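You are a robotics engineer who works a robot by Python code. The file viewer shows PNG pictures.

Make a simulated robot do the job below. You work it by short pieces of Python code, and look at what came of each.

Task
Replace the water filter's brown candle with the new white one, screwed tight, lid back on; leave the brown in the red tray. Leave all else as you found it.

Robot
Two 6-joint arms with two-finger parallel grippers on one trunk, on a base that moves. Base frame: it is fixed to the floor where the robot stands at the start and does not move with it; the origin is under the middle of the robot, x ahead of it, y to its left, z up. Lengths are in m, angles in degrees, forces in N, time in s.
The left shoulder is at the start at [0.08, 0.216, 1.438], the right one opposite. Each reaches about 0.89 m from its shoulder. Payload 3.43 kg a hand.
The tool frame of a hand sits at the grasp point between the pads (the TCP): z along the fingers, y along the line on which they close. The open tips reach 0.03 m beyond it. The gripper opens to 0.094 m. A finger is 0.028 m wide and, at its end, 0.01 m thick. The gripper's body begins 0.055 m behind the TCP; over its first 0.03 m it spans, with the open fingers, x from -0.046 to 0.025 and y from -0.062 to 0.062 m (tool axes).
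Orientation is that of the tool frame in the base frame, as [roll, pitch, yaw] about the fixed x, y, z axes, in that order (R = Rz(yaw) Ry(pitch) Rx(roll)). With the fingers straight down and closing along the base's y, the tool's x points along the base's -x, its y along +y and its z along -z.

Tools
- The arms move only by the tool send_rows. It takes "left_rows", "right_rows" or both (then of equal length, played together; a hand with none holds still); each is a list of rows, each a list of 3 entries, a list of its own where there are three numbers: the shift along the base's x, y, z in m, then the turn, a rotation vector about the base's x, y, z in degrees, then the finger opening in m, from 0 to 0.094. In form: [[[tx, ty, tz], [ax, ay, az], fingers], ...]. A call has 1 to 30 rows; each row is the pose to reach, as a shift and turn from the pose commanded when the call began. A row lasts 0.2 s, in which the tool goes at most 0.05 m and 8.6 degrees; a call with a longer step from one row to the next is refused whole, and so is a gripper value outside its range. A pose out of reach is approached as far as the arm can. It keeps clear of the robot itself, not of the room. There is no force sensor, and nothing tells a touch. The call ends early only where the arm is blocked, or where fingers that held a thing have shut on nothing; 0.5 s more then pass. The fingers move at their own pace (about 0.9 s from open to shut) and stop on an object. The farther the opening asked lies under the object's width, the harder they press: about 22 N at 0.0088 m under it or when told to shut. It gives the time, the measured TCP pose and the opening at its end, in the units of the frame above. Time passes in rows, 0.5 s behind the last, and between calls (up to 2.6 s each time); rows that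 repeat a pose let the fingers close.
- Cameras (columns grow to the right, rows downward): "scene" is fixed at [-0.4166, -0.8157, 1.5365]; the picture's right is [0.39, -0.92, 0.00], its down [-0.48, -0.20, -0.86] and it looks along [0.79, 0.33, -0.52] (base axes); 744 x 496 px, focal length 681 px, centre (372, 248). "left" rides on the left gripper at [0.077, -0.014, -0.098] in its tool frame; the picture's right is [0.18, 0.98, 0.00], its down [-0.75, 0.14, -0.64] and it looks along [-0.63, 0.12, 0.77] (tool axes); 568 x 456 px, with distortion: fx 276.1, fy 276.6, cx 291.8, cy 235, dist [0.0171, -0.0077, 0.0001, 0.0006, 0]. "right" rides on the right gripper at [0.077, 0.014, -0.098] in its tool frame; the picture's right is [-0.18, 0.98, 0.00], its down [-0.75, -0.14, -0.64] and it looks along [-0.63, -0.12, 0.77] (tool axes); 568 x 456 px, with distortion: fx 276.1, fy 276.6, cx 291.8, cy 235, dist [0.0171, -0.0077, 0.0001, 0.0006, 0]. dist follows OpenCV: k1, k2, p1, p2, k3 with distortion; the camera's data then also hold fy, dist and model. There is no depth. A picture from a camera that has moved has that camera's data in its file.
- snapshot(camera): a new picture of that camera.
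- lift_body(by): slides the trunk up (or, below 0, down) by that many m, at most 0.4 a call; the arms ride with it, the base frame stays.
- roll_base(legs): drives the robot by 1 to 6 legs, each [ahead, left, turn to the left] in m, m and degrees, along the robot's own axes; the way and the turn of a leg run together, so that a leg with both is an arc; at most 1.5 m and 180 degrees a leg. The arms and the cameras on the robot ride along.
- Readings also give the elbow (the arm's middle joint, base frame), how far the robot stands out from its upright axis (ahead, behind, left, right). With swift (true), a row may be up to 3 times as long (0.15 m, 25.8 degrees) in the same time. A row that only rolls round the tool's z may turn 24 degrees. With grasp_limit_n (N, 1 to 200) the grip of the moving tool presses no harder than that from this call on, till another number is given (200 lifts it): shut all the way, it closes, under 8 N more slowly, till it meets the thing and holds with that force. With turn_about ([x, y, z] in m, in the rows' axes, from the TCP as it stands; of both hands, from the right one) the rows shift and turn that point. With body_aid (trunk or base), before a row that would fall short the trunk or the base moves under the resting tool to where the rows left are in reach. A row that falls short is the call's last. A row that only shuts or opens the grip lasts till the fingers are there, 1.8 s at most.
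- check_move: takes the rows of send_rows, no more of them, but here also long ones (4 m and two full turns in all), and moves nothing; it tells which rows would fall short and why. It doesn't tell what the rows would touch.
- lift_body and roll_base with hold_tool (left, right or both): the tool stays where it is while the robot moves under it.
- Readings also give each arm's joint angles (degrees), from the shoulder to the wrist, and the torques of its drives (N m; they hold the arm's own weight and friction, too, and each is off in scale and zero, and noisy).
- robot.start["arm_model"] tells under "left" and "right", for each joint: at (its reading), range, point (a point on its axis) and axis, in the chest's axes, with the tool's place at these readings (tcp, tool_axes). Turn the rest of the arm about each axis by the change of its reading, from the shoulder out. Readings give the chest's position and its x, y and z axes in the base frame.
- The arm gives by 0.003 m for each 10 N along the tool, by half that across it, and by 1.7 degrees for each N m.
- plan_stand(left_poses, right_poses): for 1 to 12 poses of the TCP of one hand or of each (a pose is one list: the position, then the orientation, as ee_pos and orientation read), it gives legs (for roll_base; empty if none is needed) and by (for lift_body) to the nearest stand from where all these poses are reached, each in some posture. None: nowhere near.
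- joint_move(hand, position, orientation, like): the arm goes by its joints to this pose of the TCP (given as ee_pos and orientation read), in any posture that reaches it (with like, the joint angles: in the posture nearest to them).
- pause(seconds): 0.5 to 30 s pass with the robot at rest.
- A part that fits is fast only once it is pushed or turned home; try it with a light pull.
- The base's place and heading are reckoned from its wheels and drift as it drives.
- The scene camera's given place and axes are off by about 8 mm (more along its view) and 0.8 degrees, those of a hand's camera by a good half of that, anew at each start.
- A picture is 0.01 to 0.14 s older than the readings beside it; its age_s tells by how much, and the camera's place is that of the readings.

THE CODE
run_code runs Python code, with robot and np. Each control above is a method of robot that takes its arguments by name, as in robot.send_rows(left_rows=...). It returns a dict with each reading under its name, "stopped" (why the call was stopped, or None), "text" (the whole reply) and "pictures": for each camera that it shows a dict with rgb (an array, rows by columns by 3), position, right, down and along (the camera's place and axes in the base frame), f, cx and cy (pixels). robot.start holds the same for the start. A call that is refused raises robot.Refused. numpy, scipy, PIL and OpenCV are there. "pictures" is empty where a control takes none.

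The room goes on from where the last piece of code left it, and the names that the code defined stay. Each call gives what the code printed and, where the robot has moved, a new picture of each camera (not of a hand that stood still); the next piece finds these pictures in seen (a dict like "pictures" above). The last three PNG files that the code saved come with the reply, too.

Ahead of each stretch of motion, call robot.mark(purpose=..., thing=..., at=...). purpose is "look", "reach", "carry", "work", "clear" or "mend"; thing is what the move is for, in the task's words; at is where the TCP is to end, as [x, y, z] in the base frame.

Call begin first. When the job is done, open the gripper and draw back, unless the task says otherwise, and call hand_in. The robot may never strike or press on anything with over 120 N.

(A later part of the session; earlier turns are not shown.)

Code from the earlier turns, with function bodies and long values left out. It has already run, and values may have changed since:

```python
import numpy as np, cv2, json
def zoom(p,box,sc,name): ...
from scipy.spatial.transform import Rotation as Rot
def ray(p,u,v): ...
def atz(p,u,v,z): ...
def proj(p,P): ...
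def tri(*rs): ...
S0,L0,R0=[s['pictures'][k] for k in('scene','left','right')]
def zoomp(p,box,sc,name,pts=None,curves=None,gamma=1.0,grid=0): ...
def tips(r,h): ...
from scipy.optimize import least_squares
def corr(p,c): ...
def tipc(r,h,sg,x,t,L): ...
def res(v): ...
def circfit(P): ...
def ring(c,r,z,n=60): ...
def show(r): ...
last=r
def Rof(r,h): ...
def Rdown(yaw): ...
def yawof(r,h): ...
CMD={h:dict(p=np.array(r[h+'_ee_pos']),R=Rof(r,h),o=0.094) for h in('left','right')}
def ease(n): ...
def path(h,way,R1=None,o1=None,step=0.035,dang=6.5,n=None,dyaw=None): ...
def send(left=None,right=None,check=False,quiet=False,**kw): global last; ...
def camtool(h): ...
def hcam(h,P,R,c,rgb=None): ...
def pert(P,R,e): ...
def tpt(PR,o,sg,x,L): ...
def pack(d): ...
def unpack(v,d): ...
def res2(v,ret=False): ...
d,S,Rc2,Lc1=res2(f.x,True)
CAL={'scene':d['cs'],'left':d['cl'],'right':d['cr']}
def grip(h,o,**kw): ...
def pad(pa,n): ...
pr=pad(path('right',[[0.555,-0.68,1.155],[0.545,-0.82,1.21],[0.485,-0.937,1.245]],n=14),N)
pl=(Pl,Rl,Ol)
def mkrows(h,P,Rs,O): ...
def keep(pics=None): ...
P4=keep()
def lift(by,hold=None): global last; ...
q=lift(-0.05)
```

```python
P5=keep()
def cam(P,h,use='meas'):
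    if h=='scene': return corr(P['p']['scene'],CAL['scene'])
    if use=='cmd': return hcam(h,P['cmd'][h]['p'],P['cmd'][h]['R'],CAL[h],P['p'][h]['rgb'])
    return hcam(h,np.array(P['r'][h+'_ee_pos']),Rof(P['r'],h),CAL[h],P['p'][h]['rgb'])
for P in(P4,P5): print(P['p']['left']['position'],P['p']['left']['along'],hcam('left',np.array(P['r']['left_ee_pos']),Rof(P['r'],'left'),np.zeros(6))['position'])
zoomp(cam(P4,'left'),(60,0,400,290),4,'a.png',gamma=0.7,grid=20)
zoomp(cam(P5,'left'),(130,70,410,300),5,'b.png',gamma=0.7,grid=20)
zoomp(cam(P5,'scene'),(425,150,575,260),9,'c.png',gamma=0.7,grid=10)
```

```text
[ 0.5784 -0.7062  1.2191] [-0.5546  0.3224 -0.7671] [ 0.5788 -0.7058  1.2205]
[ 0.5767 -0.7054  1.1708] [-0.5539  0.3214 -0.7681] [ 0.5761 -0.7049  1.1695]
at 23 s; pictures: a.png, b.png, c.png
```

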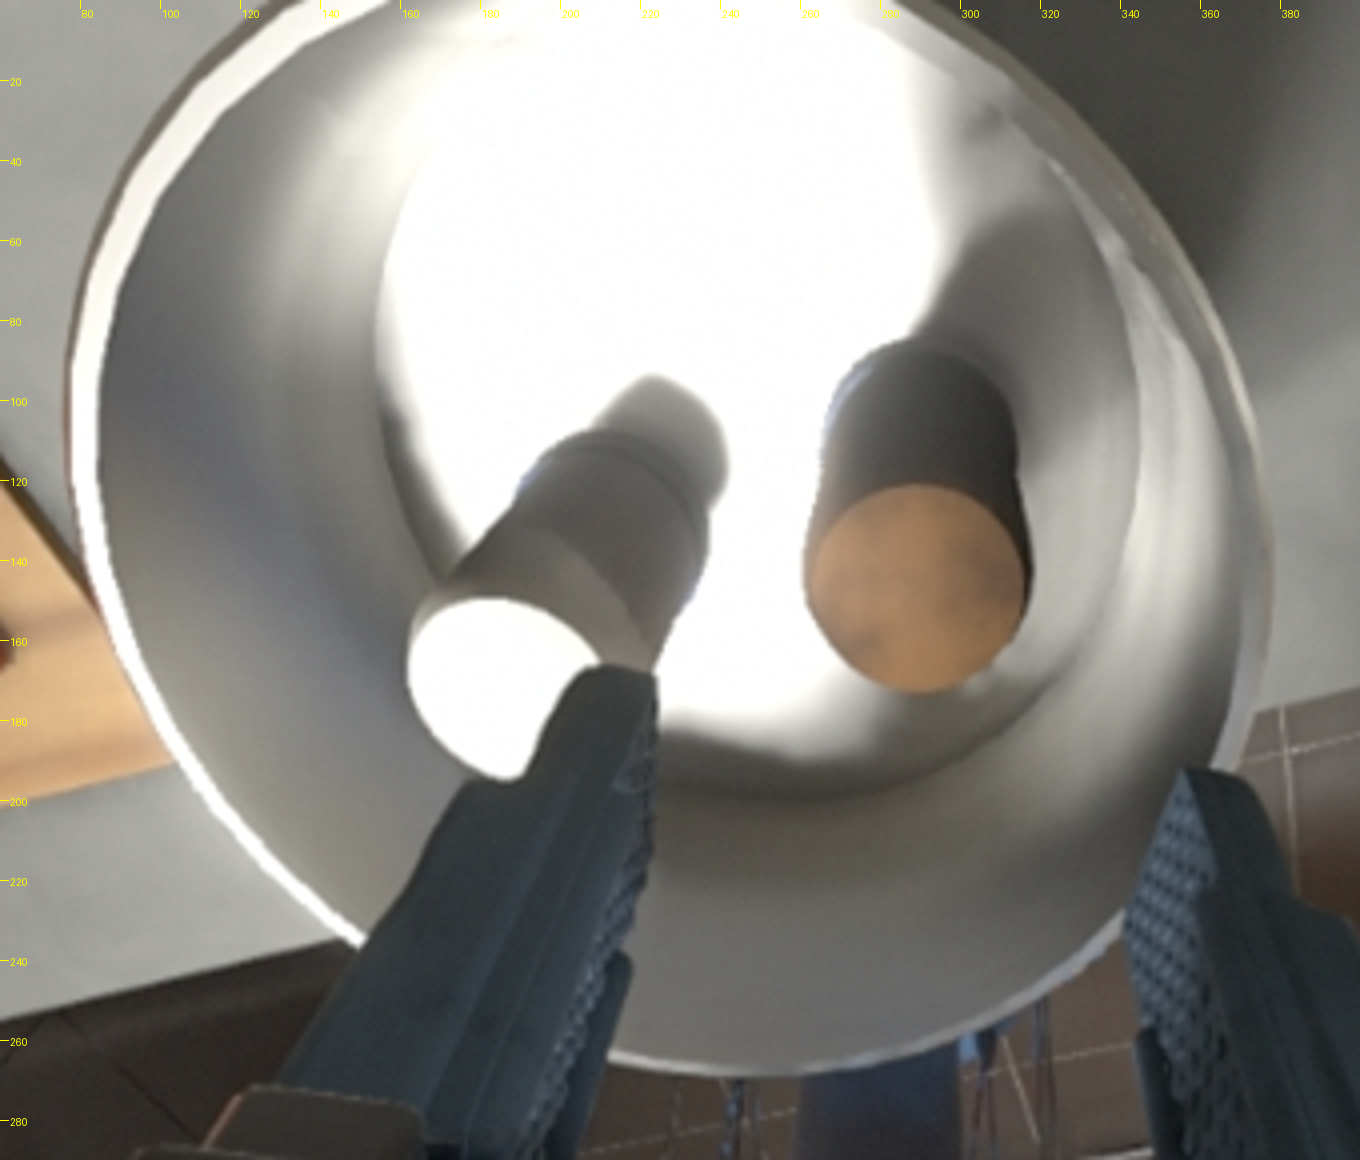

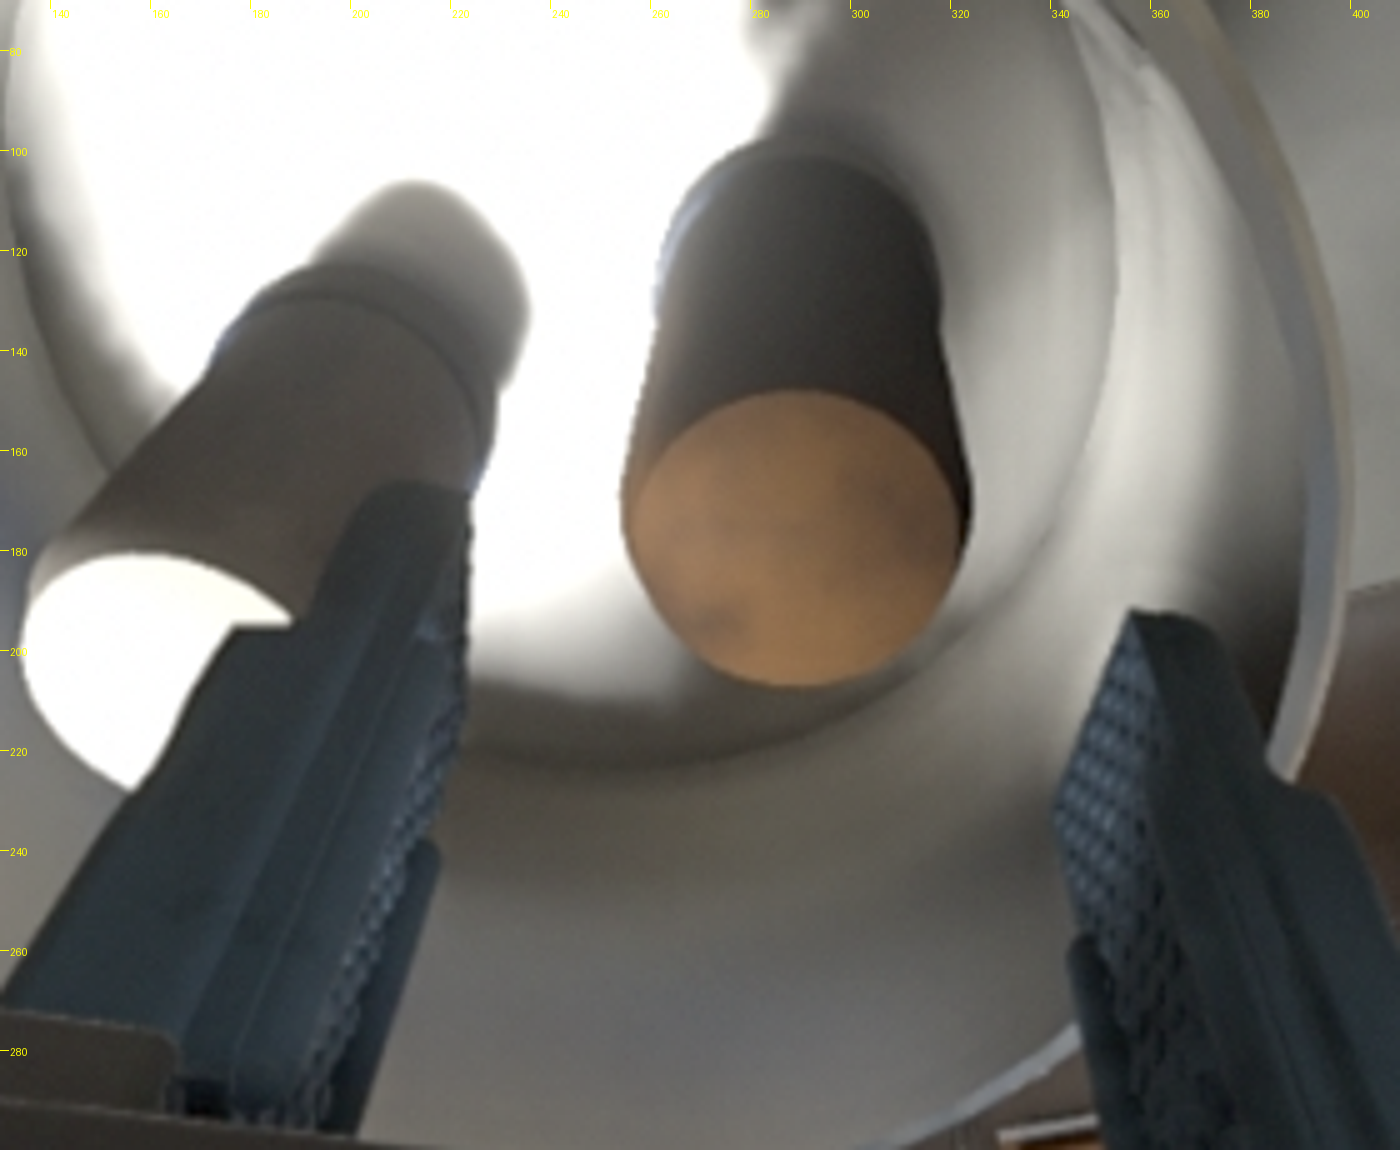

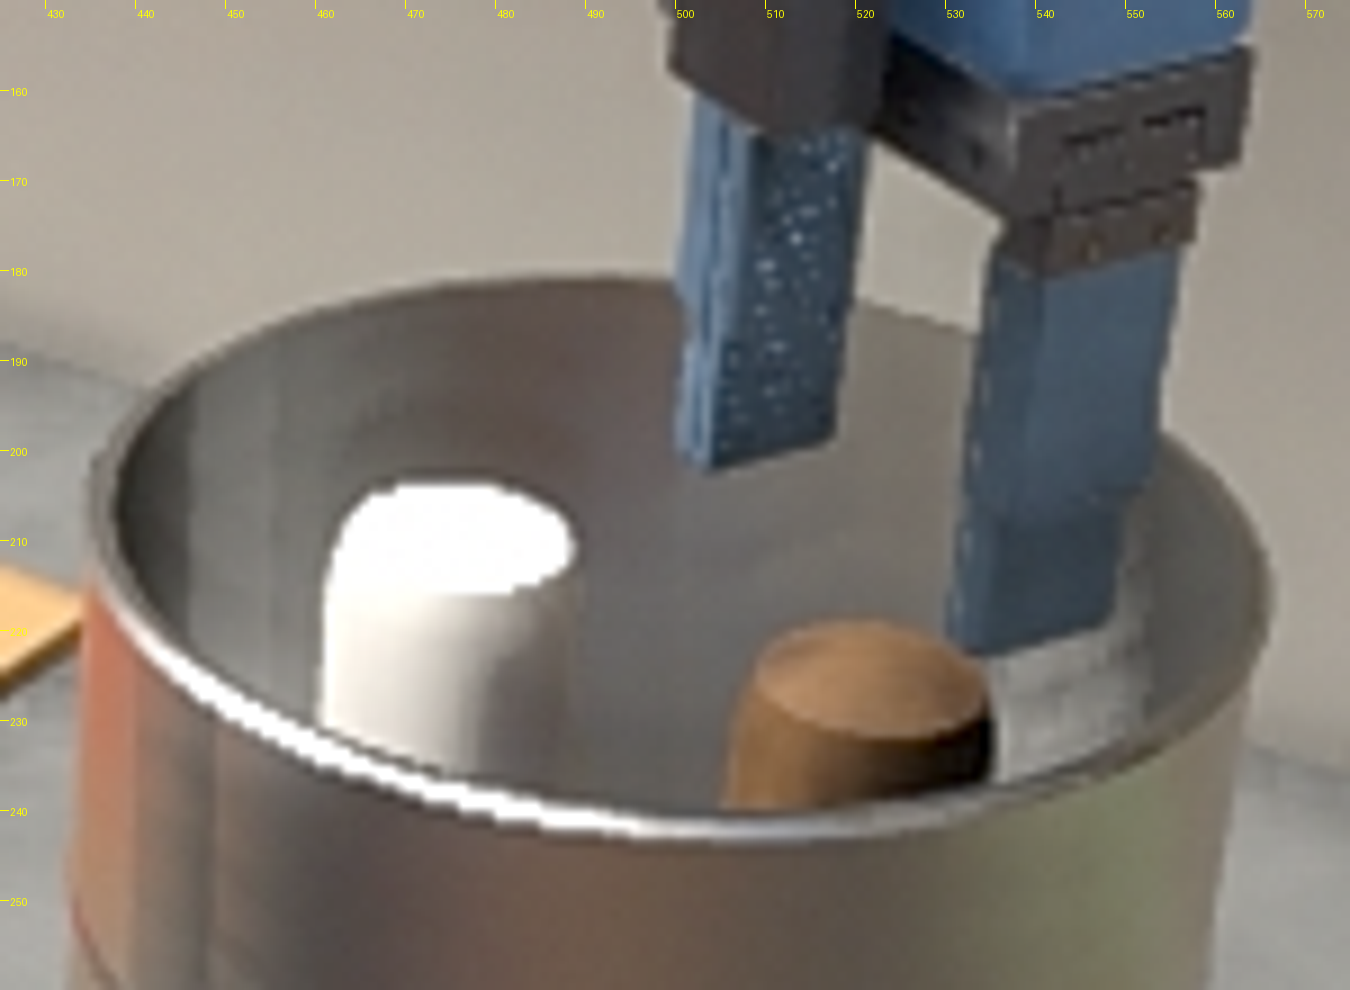

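```python
n2=dict(d);v2=pack(d);n_old=len(v2)
n3=dict(n2,eb=np.zeros(6),e4=np.zeros(6),e5=np.zeros(6),cd=np.array([.509,-.665,.535,-.586,1.012,.020]),rim=np.array([.522,-.625,1.029,.099]),fl2=np.array([.915]))
def Z(box,sc,l): return [(box[0]+x/sc,box[1]+y/sc) for x,y in l]
o4=dict(br=Z((60,0),4,[(808,580),(835,515),(920,484),(995,517),(1025,585),(995,660),(920,693),(842,660)]),wh=Z((60,0),4,[(408,665),(430,615),(490,597),(560,620),(598,660),(430,732),(500,778)]),
 rim=Z((60,0),4,[(380,2),(240,90),(140,232),(98,440),(135,650),(230,815),(360,932),(770,1065),(1020,992),(1110,920),(1222,745),(1243,600),(1215,420)]),
 fl=Z((60,0),4,[(377,330),(400,490),(700,792),(820,802),(950,768),(1060,680),(1140,450),(1125,305)]))
o5=dict(br=Z((130,70),5,[(630,525),(668,440),(800,389),(912,432),(959,530),(920,628),(797,686),(675,635)]),wh=Z((130,70),5,[(22,645),(55,575),(140,552),(230,576),(288,620),(55,728),(128,788)]),
 rim=Z((130,70),5,[(1270,740),(1307,530),(1285,340),(1220,170),(1070,1022),(910,1142)]),fl=Z((130,70),5,[(5,90),(40,320),(108,470),(500,777),(630,785),(800,738),(960,632),(1060,500),(1118,260),(1098,85)]))
os_=dict(br=Z((425,150),9,[(755,676),(790,632),(865,619),(940,637),(988,688),(955,727),(885,739),(800,721)]),wh=Z((425,150),9,[(450,482),(530,500),(575,547),(540,584),(475,595),(370,495)]),
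 rim=Z((425,150),9,[(115,510),(150,420),(150,590),(300,712),(500,785),(750,815),(950,797)]))
def res3(v,ret=False):
    r=list(res2(v[:n_old]));d=unpack(v,n3);L,w=d['g'][:2]
    S=corr(S0,d['cs'])
    r+=list(d['eb']/np.array([.001]*3+[.15]*3))
    for k in('e4','e5'): r+=list(d[k]/np.array([.0003]*3+[.03]*3))
    Rm=Rof(P5['r'],'left')
    l4=pert([.5105,-.665,1.122],Rm,d['eb']+d['e4']);l5=pert([.5105,-.665,1.072],Rm,d['eb']+d['e5'])
    C4=hcam('left',*l4,d['cl'],P4['p']['left']['rgb']);C5=hcam('left',*l5,d['cl'],P5['p']['left']['rgb'])
    if ret: return d,S,C4,C5,l5
    def ob(c,P,uv,sd=0.7): r.extend((proj(c,P)[0]-uv)/sd)
    def circ(c,us,cen,z,rad,sd):
        for u in us: r.append((np.linalg.norm(atz(c,*u,z)[:2]-cen)-rad)/sd)
    cd=d['cd'];rim=d['rim']
    r.extend((rim[:2]-d['fl'][:2])/0.0015);r.append((d['fl'][3]-rim[2]-0.002)/0.0015)
    for c,o,sd in((C4,o4,.0004),(C5,o5,.0004),(S,os_,.0008)):
        circ(c,o['br'],cd[:2],cd[4],cd[5],sd);circ(c,o['wh'],cd[2:4],cd[4],cd[5]+.0003,sd*1.5);circ(c,o['rim'],rim[:2],rim[2],rim[3],sd*2)
        if 'fl' in o: circ(c,o['fl'],rim[:2],d['fl2'][0],rim[3],.002)
    for (sg,x),u in zip([(-1,w),(1,w),(1,-w)],Z((130,70),5,[(472,492),(1130,611),(1052,815)])): ob(C5,tpt(l5,.0662,sg,x,L),u,1.0)
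    for (sg,x),u in zip([(-1,w),(-1,-w),(1,-w)],Z((425,150),9,[(835,441),(712,473),(948,638)])): ob(S,tpt(l5,.0662,sg,x,L),u,0.6)
    return np.array(r)
f=least_squares(res3,pack(n3),x_scale='jac');d3,S,C4,C5,l5=res3(f.x,True)
sd=unpack(np.sqrt(np.diag(np.linalg.inv(f.jac.T@f.jac))),n3)
for k in d3:
    if k[:2] not in('e0','e1'): print(k,d3[k],'+-',sd[k])
print(f.cost,len(f.fun),np.round(f.fun[157:],1));print('tool',l5[0],np.degrees((l5[1]*Rdown(-221).inv()).as_rotvec()))
print('brown top in tool',l5[1].inv().apply(np.r_[d3['cd'][:2],d3['cd'][4]]-l5[0]))
CAL={'scene':d3['cs'],'left':d3['cl'],'right':d3['cr']}
zb=d3['g'][3];S5=cam(P5,'scene')
W=atz(S5,242.2,205.5,zb);print(W)
zoomp(S5,(215,150,275,220),14,'a.png',curves=[ring(W,.025,zb,30),ring(W,.025,zb+.014,30),ring(W,.02,zb+.098,30)])
B=d3['cd'][:2]
zoomp(C5,(130,70,410,300),5,'b.png',curves=[ring(B,d3['cd'][5],d3['cd'][4],40),ring(B,.023,d3['cd'][4]-.012,40),ring(B,.025,d3['cd'][4]-.098,40),ring(B,.025,d3['cd'][4]-.084,40)],gamma=0.6)
```

```text
cs [-0.0064 -0.0037 -0.0237 -0.765  -0.5046  0.3298] +- [0.0043 0.0029 0.0029 0.1619 0.203  0.1228]
cl [ 0.002  -0.0026  0.0016  0.8529 -0.0015 -0.2767] +- [0.0006 0.0009 0.001  0.2172 0.1946 0.1798]
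cr [ 0.0025 -0.0008  0.0043  0.1907  0.0689 -0.3125] +- [0.0005 0.0008 0.001  0.1817 0.1798 0.16  ]
dr [-0.0014  0.0035  0.2442] +- [0.002  0.0022 0.2192]
g [ 0.0289  0.0134  0.7824  0.7889 -0.2531  0.4755] +- [0.0009 0.0002 0.0022 0.0021 0.0042 0.0018]
fl [ 0.5213 -0.6251  0.1048  1.0313  0.1032  0.0166  1.0656  1.0564] +- [0.0005 0.0003 0.0004 0.0012 0.0013 0.0002 0.0012 0.0012]
bc [ 0.8703 -0.4112  0.5283 -0.3135  0.6584  0.1461] +- [0.0033 0.0026 0.0018 0.0015 0.0036 0.0032]
eb [ 0.0002 -0.0001 -0.0005 -0.0133 -0.0901 -0.0096] +- [0.0008 0.0005 0.0007 0.1344 0.14   0.1453]
e4 [ 0.     -0.0001 -0.0001 -0.0011  0.002   0.001 ] +- [0.0002 0.0002 0.0003 0.0297 0.0298 0.0299]
e5 [-0.      0.0001  0.      0.0005 -0.0056 -0.0014] +- [0.0002 0.0002 0.0003 0.0297 0.0298 0.0299]
cd [ 0.5096 -0.6651  0.5321 -0.585   1.0144  0.02  ] +- [0.0008 0.0005 0.0009 0.0006 0.0013 0.0001]
rim [ 0.5208 -0.625   1.0312  0.098 ] +- [0.0008 0.0005 0.0013 0.0004]
fl2 [0.9152] +- [0.0018]
65.30127724287115 278 [ 0.2 -0.1 -0.5 -0.1 -0.6 -0.1  0.1 -0.5 -0.3 -0.   0.1  0.  -0.   0.4
  0.2  0.  -0.2 -0.  -0.3  0.1 -1.2  0.8  0.9 -0.9 -0.3  0.8  0.6  0.8
 -0.6 -0.4  0.2 -0.2 -0.3 -0.8  0.3 -0.4  0.1  0.3 -0.1 -0.6  0.5  1.2
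 -0.6 -0.6 -0.6 -0.7  0.9  0.1 -0.  -0.2 -0.8 -0.3 -0.6 -0.2  0.1 -0.2
  0.4  0.1  0.  -0.5  0.2  0.1 -1.3 -0.1 -1.  -0.9  0.   0.1 -0.2 -1.1
 -1.4 -0.8 -0.5 -0.1  0.1 -0.1 -1.7  3.1  0.1 -0.7 -0.6  2.4  1.5 -0.7
 -1.2 -0.7 -0.3  0.3  0.2  0.1  1.5  0.8 -0.1  0.4  1.1  1.1  1.3  0.2
  0.2  0.5  0.6  1.7 -0.1 -0.2 -1.  -0.6  0.3  0.7  0.6  0.7  0.7 -0.4
 -0.5 -0.3 -1.1  0.7 -0.6  0.3 -0.5 -0.6 -0.5]
tool [ 0.5106 -0.665   1.0715] [-0.2948 -0.1151 -0.1116]
brown top in tool [-0.001   0.0006  0.0571]
[0.7515 0.0306 0.7889]
at 23 s; pictures: a.png, b.png
```

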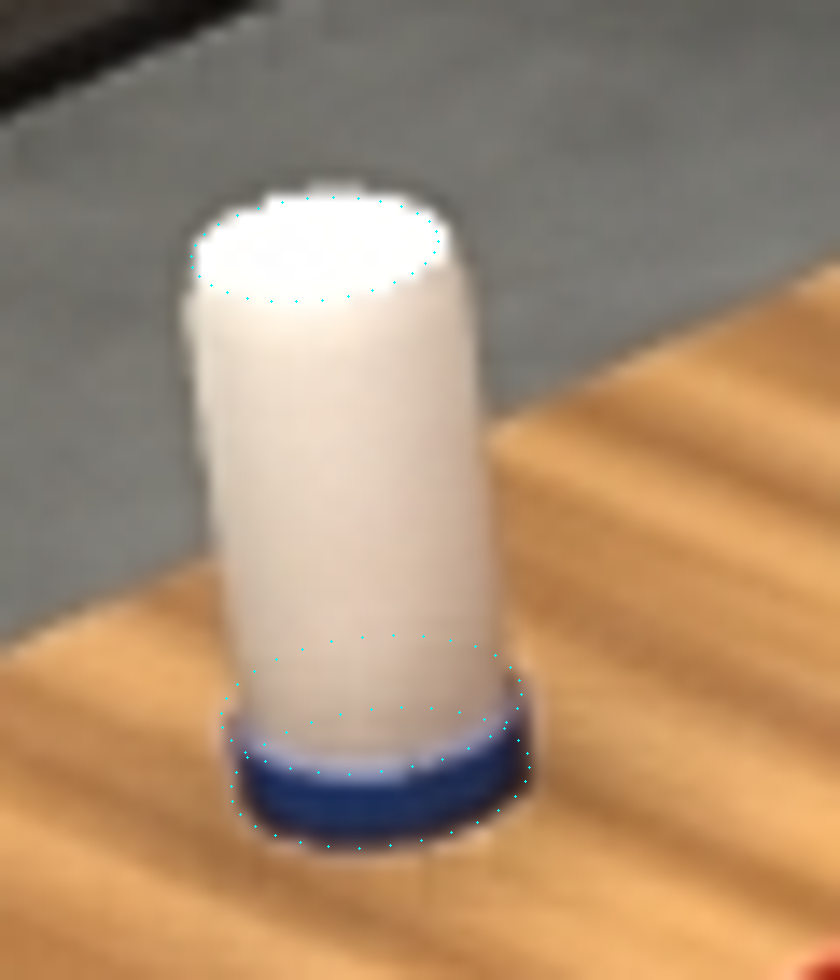

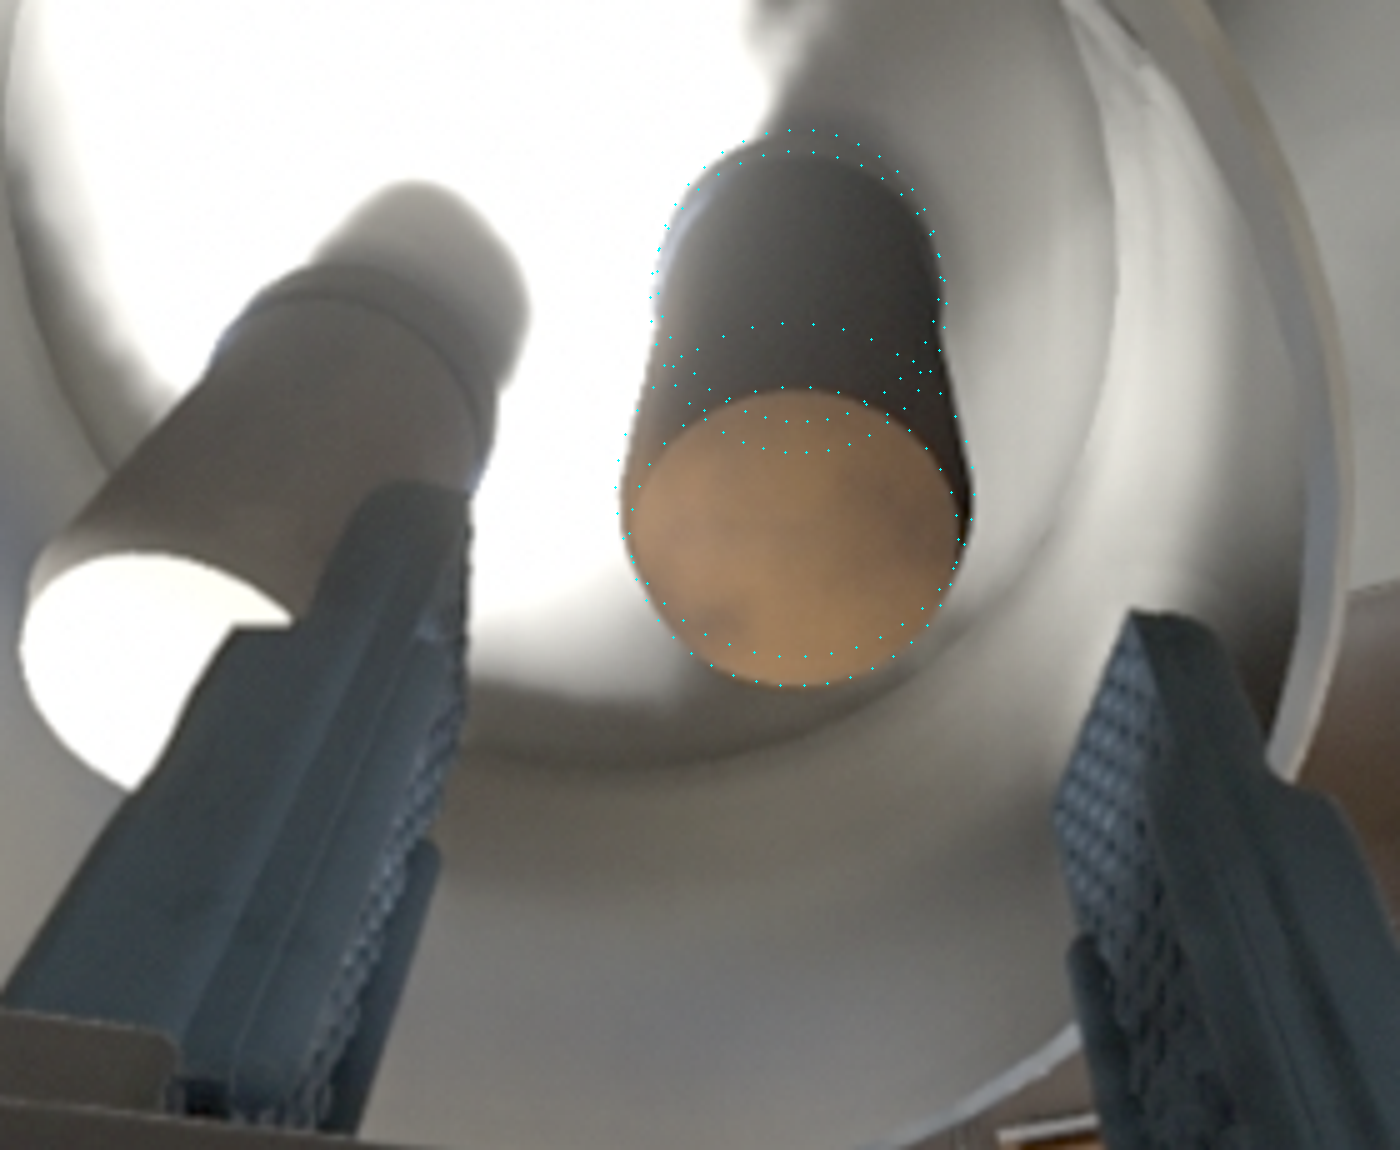

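```python
BP=np.array([0.510,-0.6641,0.990])
robot.mark(purpose='reach',thing='brown candle',at=BP.tolist())
pa=path('left',[[0.510,-0.6641,1.05],BP],o1=0.060,n=6)
send(left=pa,check=True)
q=send(left=pa)
```

```text
every row is in reach
left t 25.0 cmd [ 0.51   -0.6641  0.99  ] meas [0.5089, -0.6649, 0.9905] [179.8, -0.2, -41.1] open 0.0601 
  q [-29.7, 49.5, 0.0, 37.1, 0.2, -86.5, -164.9] tau [0.92, 19.98, 0.16, 6.45, 0.12, -0.23, 0.08]
at 25 s; pictures: scene, left
```

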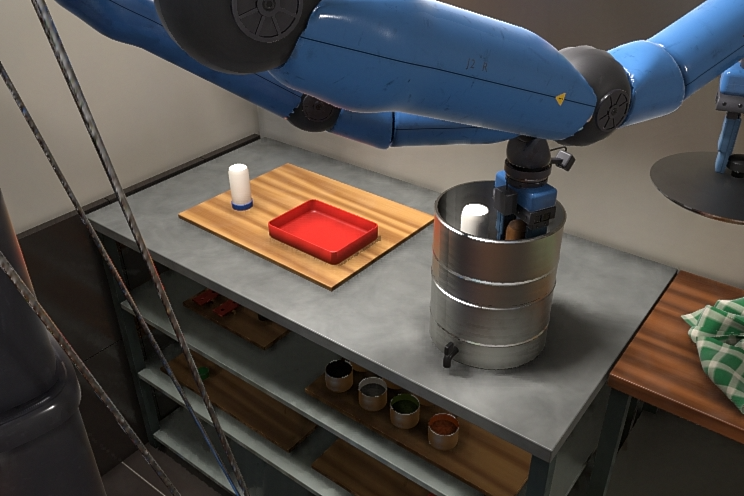

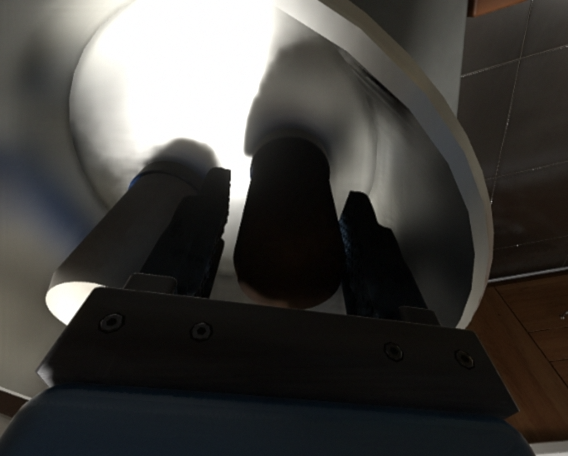

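```python
P6=keep()
from scipy.ndimage import map_coordinates, gaussian_filter
def tcam(P,h='left'): return hcam(h,np.zeros(3),Rot.identity(),CAL[h],P['p'][h]['rgb'])
T6=tcam(P6)
zoomp(T6,(170,100,410,320),6,'a.png',curves=[ring([0,0],.02,-.0249,40),ring([0,0],.025,.074,40),ring([0,0],.025,.060,40)],gamma=0.6,grid=20)
zoomp(cam(P6,'scene'),(425,130,595,260),8,'c.png',gamma=0.7,grid=10)
```

```text
at 25 s; pictures: a.png, c.png
```

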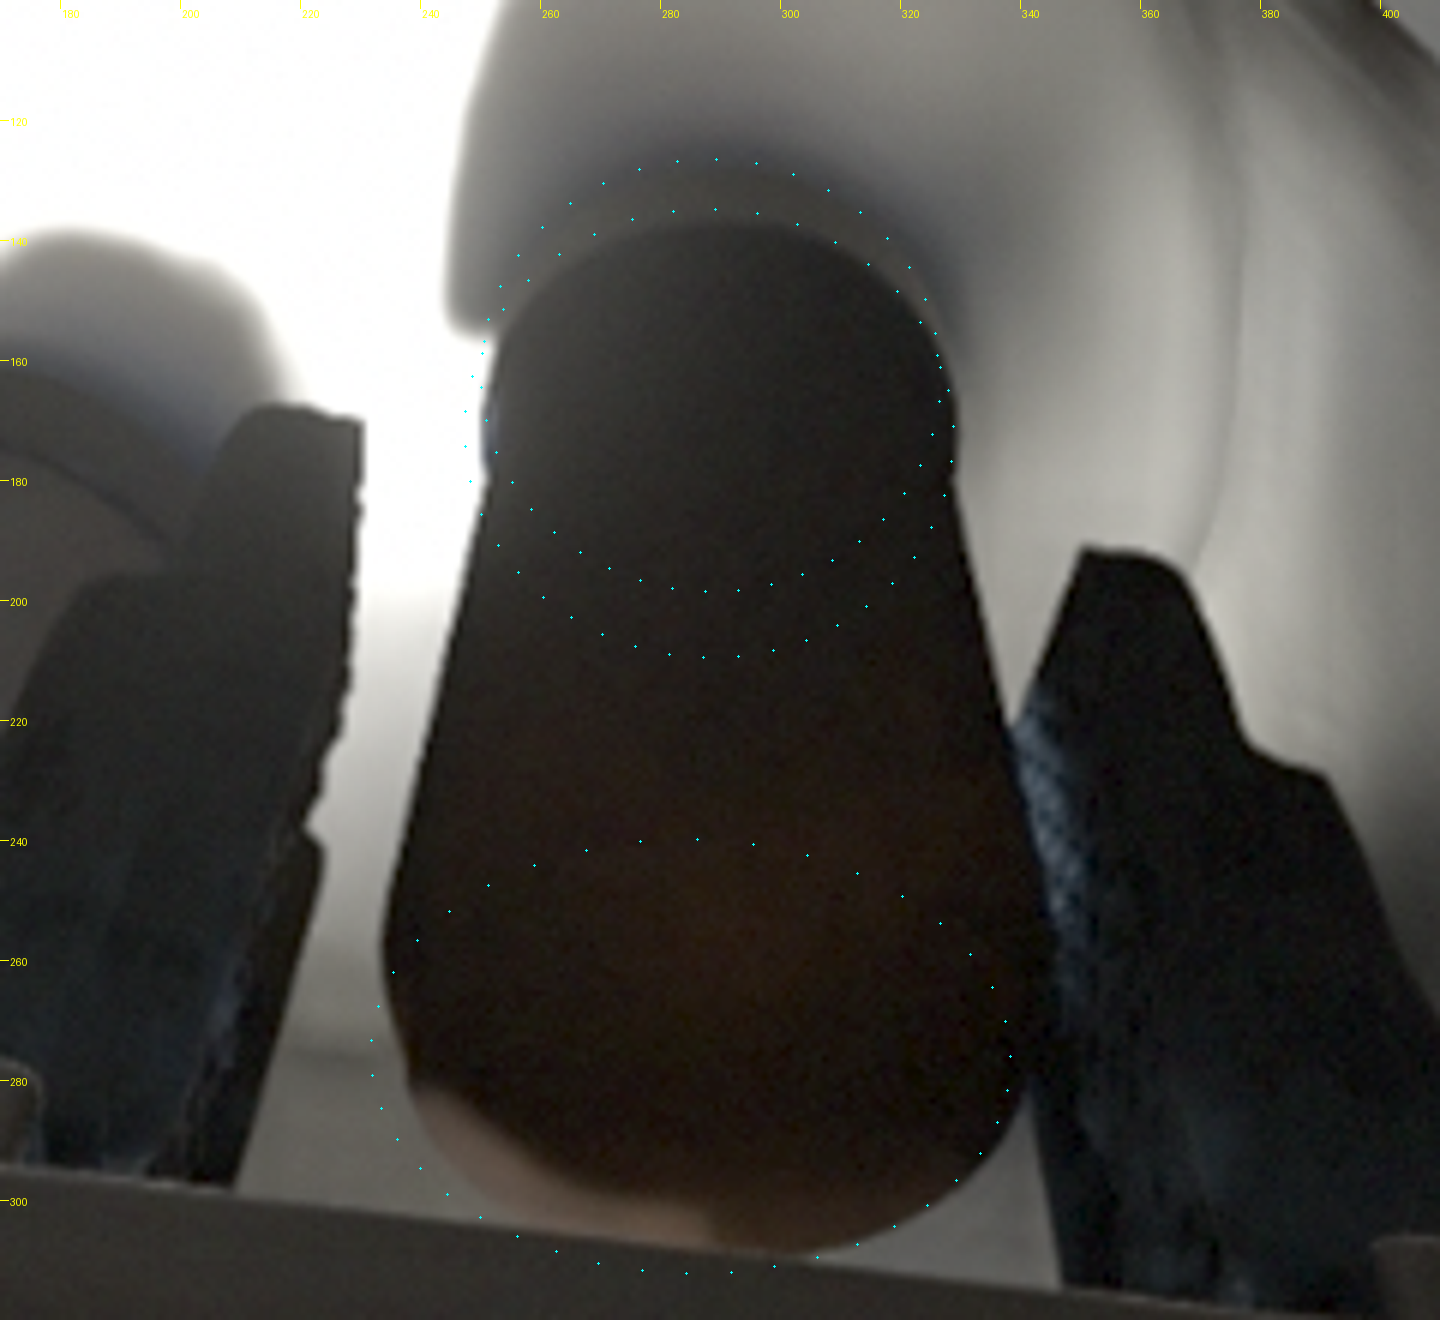

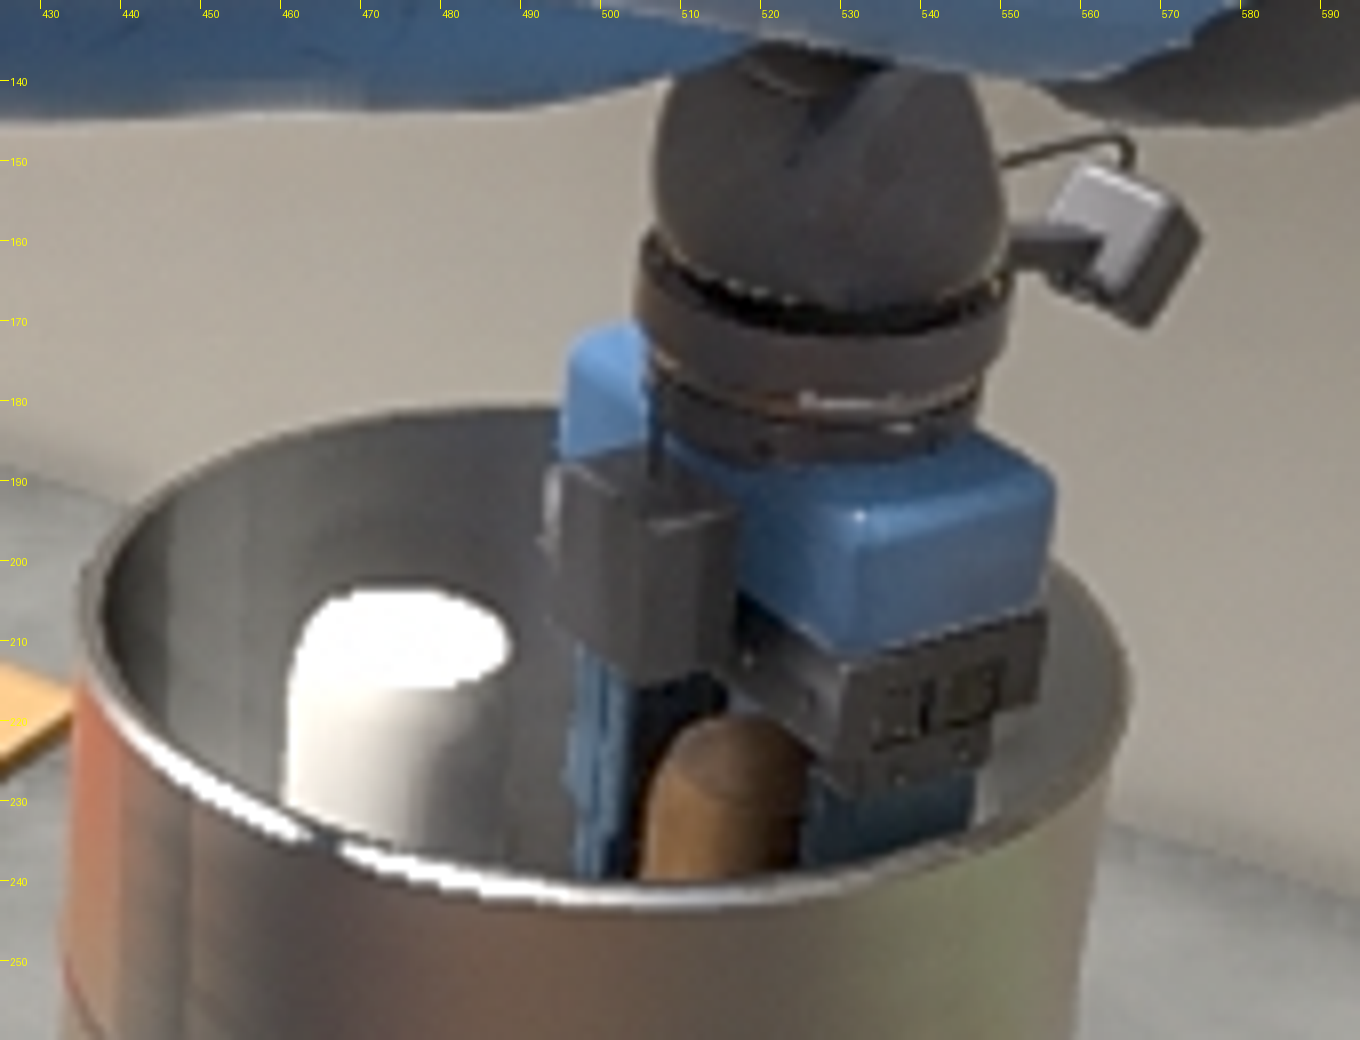

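```python
BP=np.array([0.5093,-0.6649,0.990]);YAW=-221.0
robot.mark(purpose='reach',thing='brown candle',at=BP.tolist())
q=send(left=([BP]*4,[Rdown(YAW)]*4,[0.0]*4))
def snap(*ks): return {k:robot.snapshot(camera=k)['pictures'][k] for k in ks}
P7=keep(snap('left','scene'))
def turn(deg,n,dz=0.0,o=0.0,**kw):
    global YAW
    p=CMD['left']['p'];t=np.arange(1,n+1)/n
    q=send(left=([p+[0,0,dz*x] for x in t],[Rdown(YAW+deg*x) for x in t],[o]*n),**kw)
    if not kw.get('check'): YAW+=deg
    return q
robot.mark(purpose='work',thing='brown candle',at=BP.tolist())
q=turn(20,4)
```

```text
left t 26.4 cmd [ 0.5093 -0.6649  0.99  ] meas [0.5082, -0.6677, 0.989] [179.8, -0.1, -41.1] open 0.0454 
  q [-29.9, 50.2, 0.0, 36.0, 0.1, -86.1, -164.7] tau [-0.49, 18.43, 0.06, 5.45, 0.54, -0.5, 0.1]
left t 27.6 cmd [ 0.5093 -0.6649  0.99  ] meas [0.5082, -0.6675, 0.9891] [179.8, 0.0, -21.2] open 0.0454 
  q [-29.9, 50.0, 0.0, 36.3, 0.1, -86.2, -144.9] tau [-0.4, 17.99, 0.08, 5.35, 0.59, -0.65, 0.16]
at 28 s; pictures: scene, left
```

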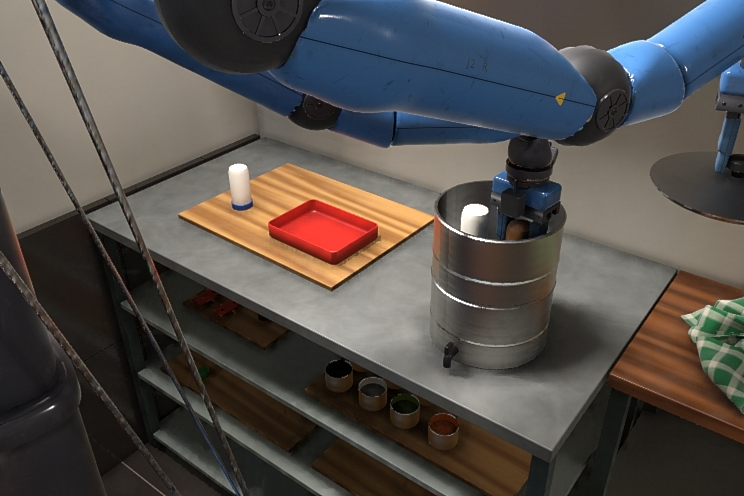

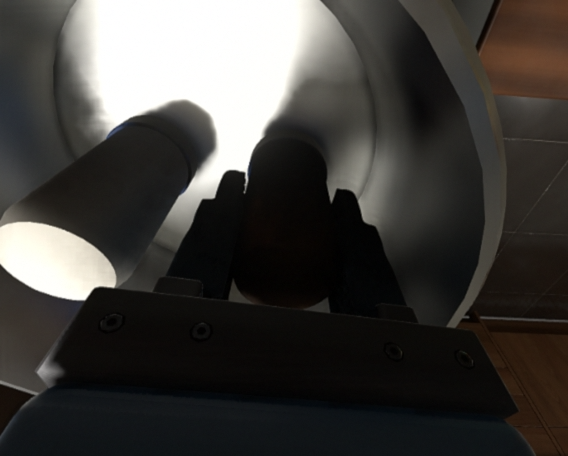

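```python
P8=keep()
def shift(A,B,box):
    g=lambda P:cv2.cvtColor(P['rgb'],cv2.COLOR_RGB2GRAY)[box[1]:box[3],box[0]:box[2]].astype(np.float32)
    M=np.eye(2,3,dtype=np.float32)
    try: cc,M=cv2.findTransformECC(g(A),g(B),M,cv2.MOTION_TRANSLATION);return np.round(M[:,2],2),round(cc,3)
    except Exception as e: return 'no match'
TAP=(436,335,466,372);FB=(500,340,550,375)
def fcheck(p): print('tap',shift(S0,p,TAP),'foot',shift(S0,p,FB),'pale',shift(P5['p']['scene'],p,(456,200,484,232)))
fcheck(P7['p']['scene']);fcheck(P8['p']['scene'])
```

```text
tap (array([-0.11,  0.07], dtype=float32), 0.96) foot (array([ 0.21, -0.07], dtype=float32), 0.994) pale (array([0.13, 0.1 ], dtype=float32), 0.997)
tap (array([-0.12,  0.07], dtype=float32), 0.961) foot (array([ 0.19, -0.04], dtype=float32), 0.994) pale (array([0.1 , 0.07], dtype=float32), 0.998)
at 28 s; pictures: none, as the robot has not moved
```

```python
robot.mark(purpose='work',thing='brown candle',at=BP.tolist())
try: q=turn(160,8,dz=0.0012)
except robot.Refused as e:
    print('refused',e);q=turn(160,8)
P9=keep(snap('left','scene'));fcheck(P9['p']['scene'])
if not q['stopped'] and abs(shift(S0,P9['p']['scene'],TAP)[0][0])<1.5 and abs(q['left_joint torques'][3]-6)<3:
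    try: q=turn(150,8,dz=0.0012)
    except robot.Refused as e: q=turn(150,8)
    P10=keep(snap('left','scene'));fcheck(P10['p']['scene'])
```

```text
left t 29.6 cmd [ 0.5093 -0.6649  0.9912] meas [0.5086, -0.6671, 0.9913] [179.8, 0.0, 139.2] open 0.0454 
  q [-30.0, 50.3, 0.0, 35.9, -0.2, -86.3, 15.4] tau [0.68, 20.57, 0.07, 5.75, 0.42, 0.22, 0.01]
tap (array([-0.09,  0.06], dtype=float32), 0.957) foot (array([ 0.21, -0.03], dtype=float32), 0.994) pale (array([0.11, 0.11], dtype=float32), 0.996)
left t 31.6 cmd [ 0.5093 -0.6649  0.9924] meas [0.5087, -0.6666, 0.9924] [179.8, 0.0, -70.9] open 0.0454 
  q [-29.8, 50.1, 0.0, 36.6, 0.2, -86.6, 165.3] tau [1.42, 20.64, -0.07, 5.77, -0.06, -0.47, 0.03]
tap (array([-0.12,  0.09], dtype=float32), 0.959) foot (array([ 0.17, -0.01], dtype=float32), 0.993) pale (array([0.1 , 0.08], dtype=float32), 0.996)
at 32 s; pictures: scene, left
```

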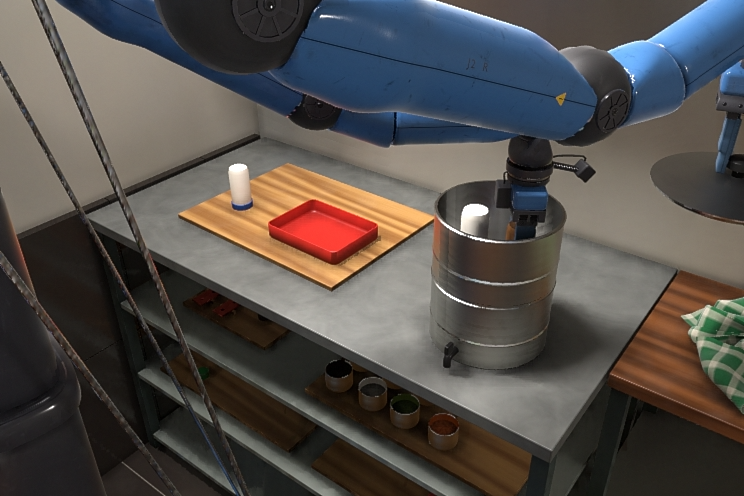

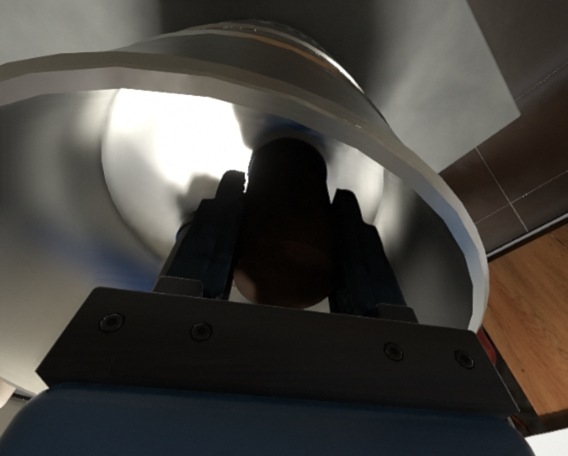

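```python
robot.mark(purpose='work',thing='brown candle',at=(BP+[0,0,0.0055]).tolist())
q=turn(0,2,dz=0.003)
P11=keep(snap('left','scene'));fcheck(P11['p']['scene'])
print('hand in scene',shift(P10['p']['scene'],P11['p']['scene'],(505,150,595,182)),'candle in hand',shift(P10['p']['left'],P11['p']['left'],(235,280,335,312)))
```

```text
left t 32.1 cmd [ 0.5093 -0.6649  0.9954] meas [0.5087, -0.6665, 0.9924] [179.8, 0.0, -71.0] open 0.0454 
  q [-29.9, 49.9, 0.0, 37.0, 0.2, -86.8, 165.2] tau [1.64, 22.91, 0.03, 7.29, -0.06, -0.51, 0.02]
tap (array([-0.12,  0.08], dtype=float32), 0.957) foot (array([ 0.17, -0.04], dtype=float32), 0.992) pale (array([0.07, 0.12], dtype=float32), 0.998)
hand in scene (array([-0.07,  0.01], dtype=float32), 0.999) candle in hand (array([ 0.  , -0.01], dtype=float32), 1.0)
at 32 s; pictures: scene
```

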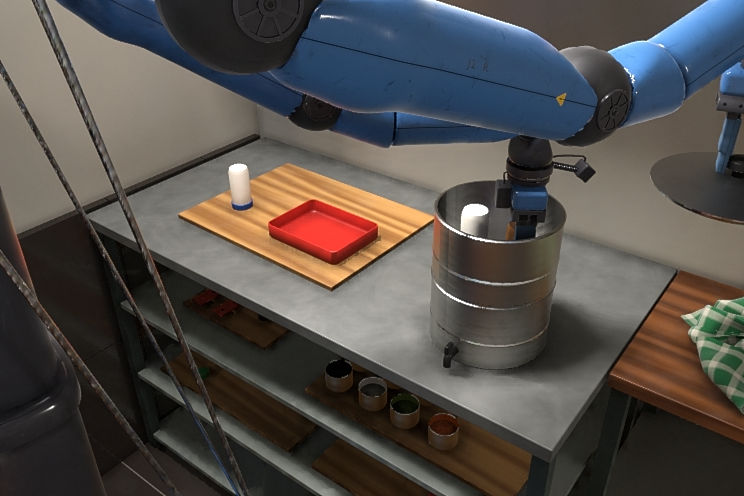

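```python
robot.mark(purpose='work',thing='brown candle',at=[0.5093,-0.6649,0.9925])
q=turn(0,3,dz=-0.003,o=0.060)
P12=keep(snap('left','scene'))
assert q['left_opening']>0.056
q=turn(-330,14,o=0.060)
P13=keep(snap('left','scene'));fcheck(P13['p']['scene'])
q=turn(0,3,o=0.0)
P14=keep(snap('left','scene'))
assert q['left_opening']<0.047
q=turn(110,5,dz=0.0012+0.002)
P15=keep(snap('left','scene'));fcheck(P15['p']['scene'])
```

```text
left t 33.9 cmd [ 0.5093 -0.6649  0.9924] meas [0.5084, -0.6667, 0.9916] [179.8, 0.0, -71.0] open 0.0595 
  q [-29.9, 49.7, 0.0, 37.3, 0.2, -87.0, 165.2] tau [1.22, 20.22, 0.05, 6.44, 0.15, -0.22, 0.05]
left t 37.1 cmd [ 0.5093 -0.6649  0.9924] meas [0.508, -0.6669, 0.9915] [179.8, 0.1, -41.0] open 0.0595 
  q [-30.0, 49.8, 0.0, 37.2, 0.1, -87.0, -164.8] tau [0.67, 20.98, -0.07, 6.02, 0.07, -0.12, 0.14]
tap (array([-0.12,  0.06], dtype=float32), 0.959) foot (array([ 0.19, -0.09], dtype=float32), 0.993) pale (array([-0.1 ,  0.04], dtype=float32), 0.999)
left t 38.4 cmd [ 0.5093 -0.6649  0.9924] meas [0.5083, -0.6664, 0.9917] [179.9, 0.1, -41.0] open 0.0456 
  q [-29.9, 50.0, 0.0, 36.9, 0.1, -86.9, -164.9] tau [0.85, 20.85, 0.12, 5.92, 0.16, 0.25, 0.07]
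left t 39.9 cmd [ 0.5093 -0.6649  0.9956] meas [0.509, -0.6672, 0.9927] [180.0, 0.1, 69.0] open 0.0456 
  q [-29.9, 49.2, 0.0, 38.5, 0.1, -87.6, -54.6] tau [1.52, 23.31, 0.0, 7.76, -0.04, -0.39, 0.11]
tap (array([-0.1 ,  0.08], dtype=float32), 0.958) foot (array([ 0.14, -0.06], dtype=float32), 0.991) pale (array([-0.52, -0.02], dtype=float32), 0.998)
at 40 s; pictures: scene, left
```

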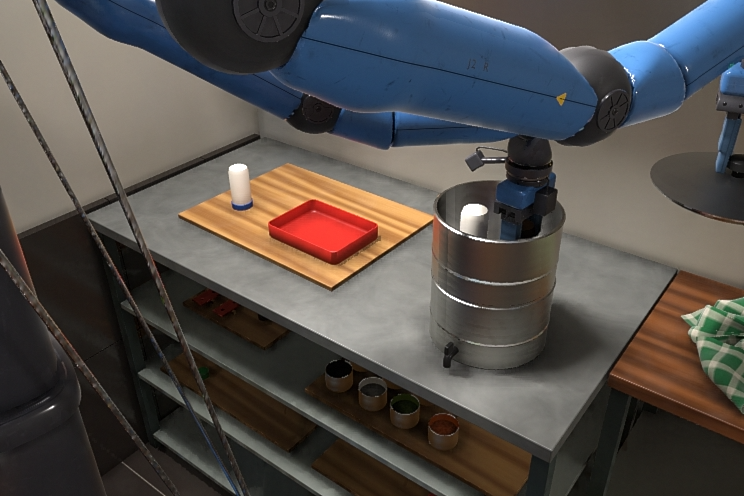

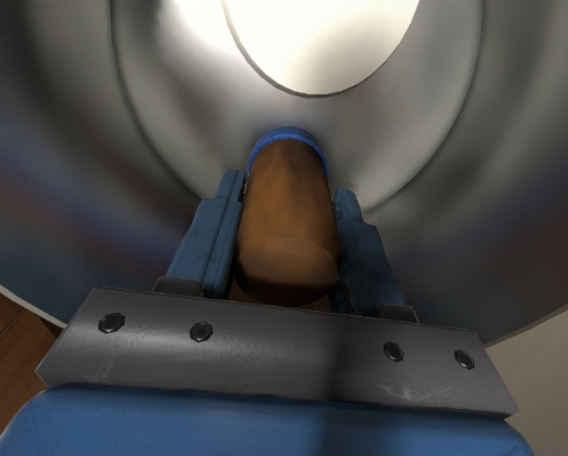

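```python
robot.mark(purpose='work',thing='brown candle',at=[0.5093,-0.6649,0.997])
q=turn(110,5,dz=0.0011)
P16=keep(snap('left','scene'));fcheck(P16['p']['scene'])
```

```text
left t 41.3 cmd [ 0.5093 -0.6649  0.9967] meas [0.5082, -0.6674, 0.9949] [-180.0, 0.1, 179.2] open 0.0456 
  q [-30.0, 49.3, 0.0, 38.5, -0.1, -87.7, 55.6] tau [0.15, 24.51, 0.04, 7.56, 0.51, -0.44, 0.03]
tap (array([-0.12,  0.05], dtype=float32), 0.959) foot (array([0.02, 0.04], dtype=float32), 0.994) pale (array([-0.09,  0.16], dtype=float32), 0.995)
at 41 s; pictures: scene, left
```

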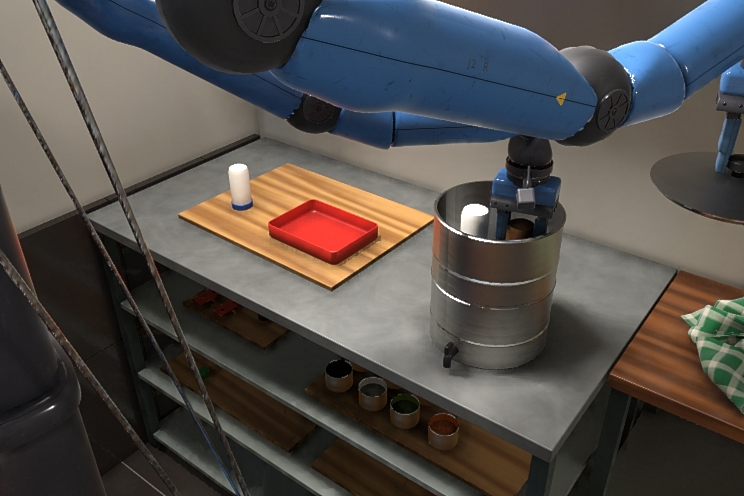

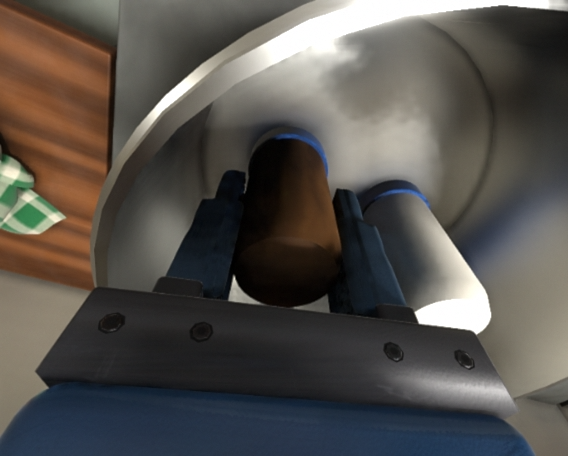

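```python
robot.mark(purpose='work',thing='brown candle',at=[0.5093,-0.6649,0.998])
q=turn(112,5,dz=0.0011)
P17=keep(snap('left','scene'));fcheck(P17['p']['scene'])
```

```text
left t 42.7 cmd [ 0.5093 -0.6649  0.9978] meas [0.5094, -0.6667, 0.9947] [179.9, 0.0, -68.9] open 0.0456 
  q [-29.9, 49.1, 0.0, 39.0, 0.1, -88.0, 167.5] tau [1.13, 25.73, 0.17, 8.23, 0.15, -0.23, 0.06]
tap (array([-0.09,  0.07], dtype=float32), 0.957) foot (array([ 0.21, -0.  ], dtype=float32), 0.994) pale (array([0.32, 0.07], dtype=float32), 0.991)
at 43 s; pictures: scene, left
```

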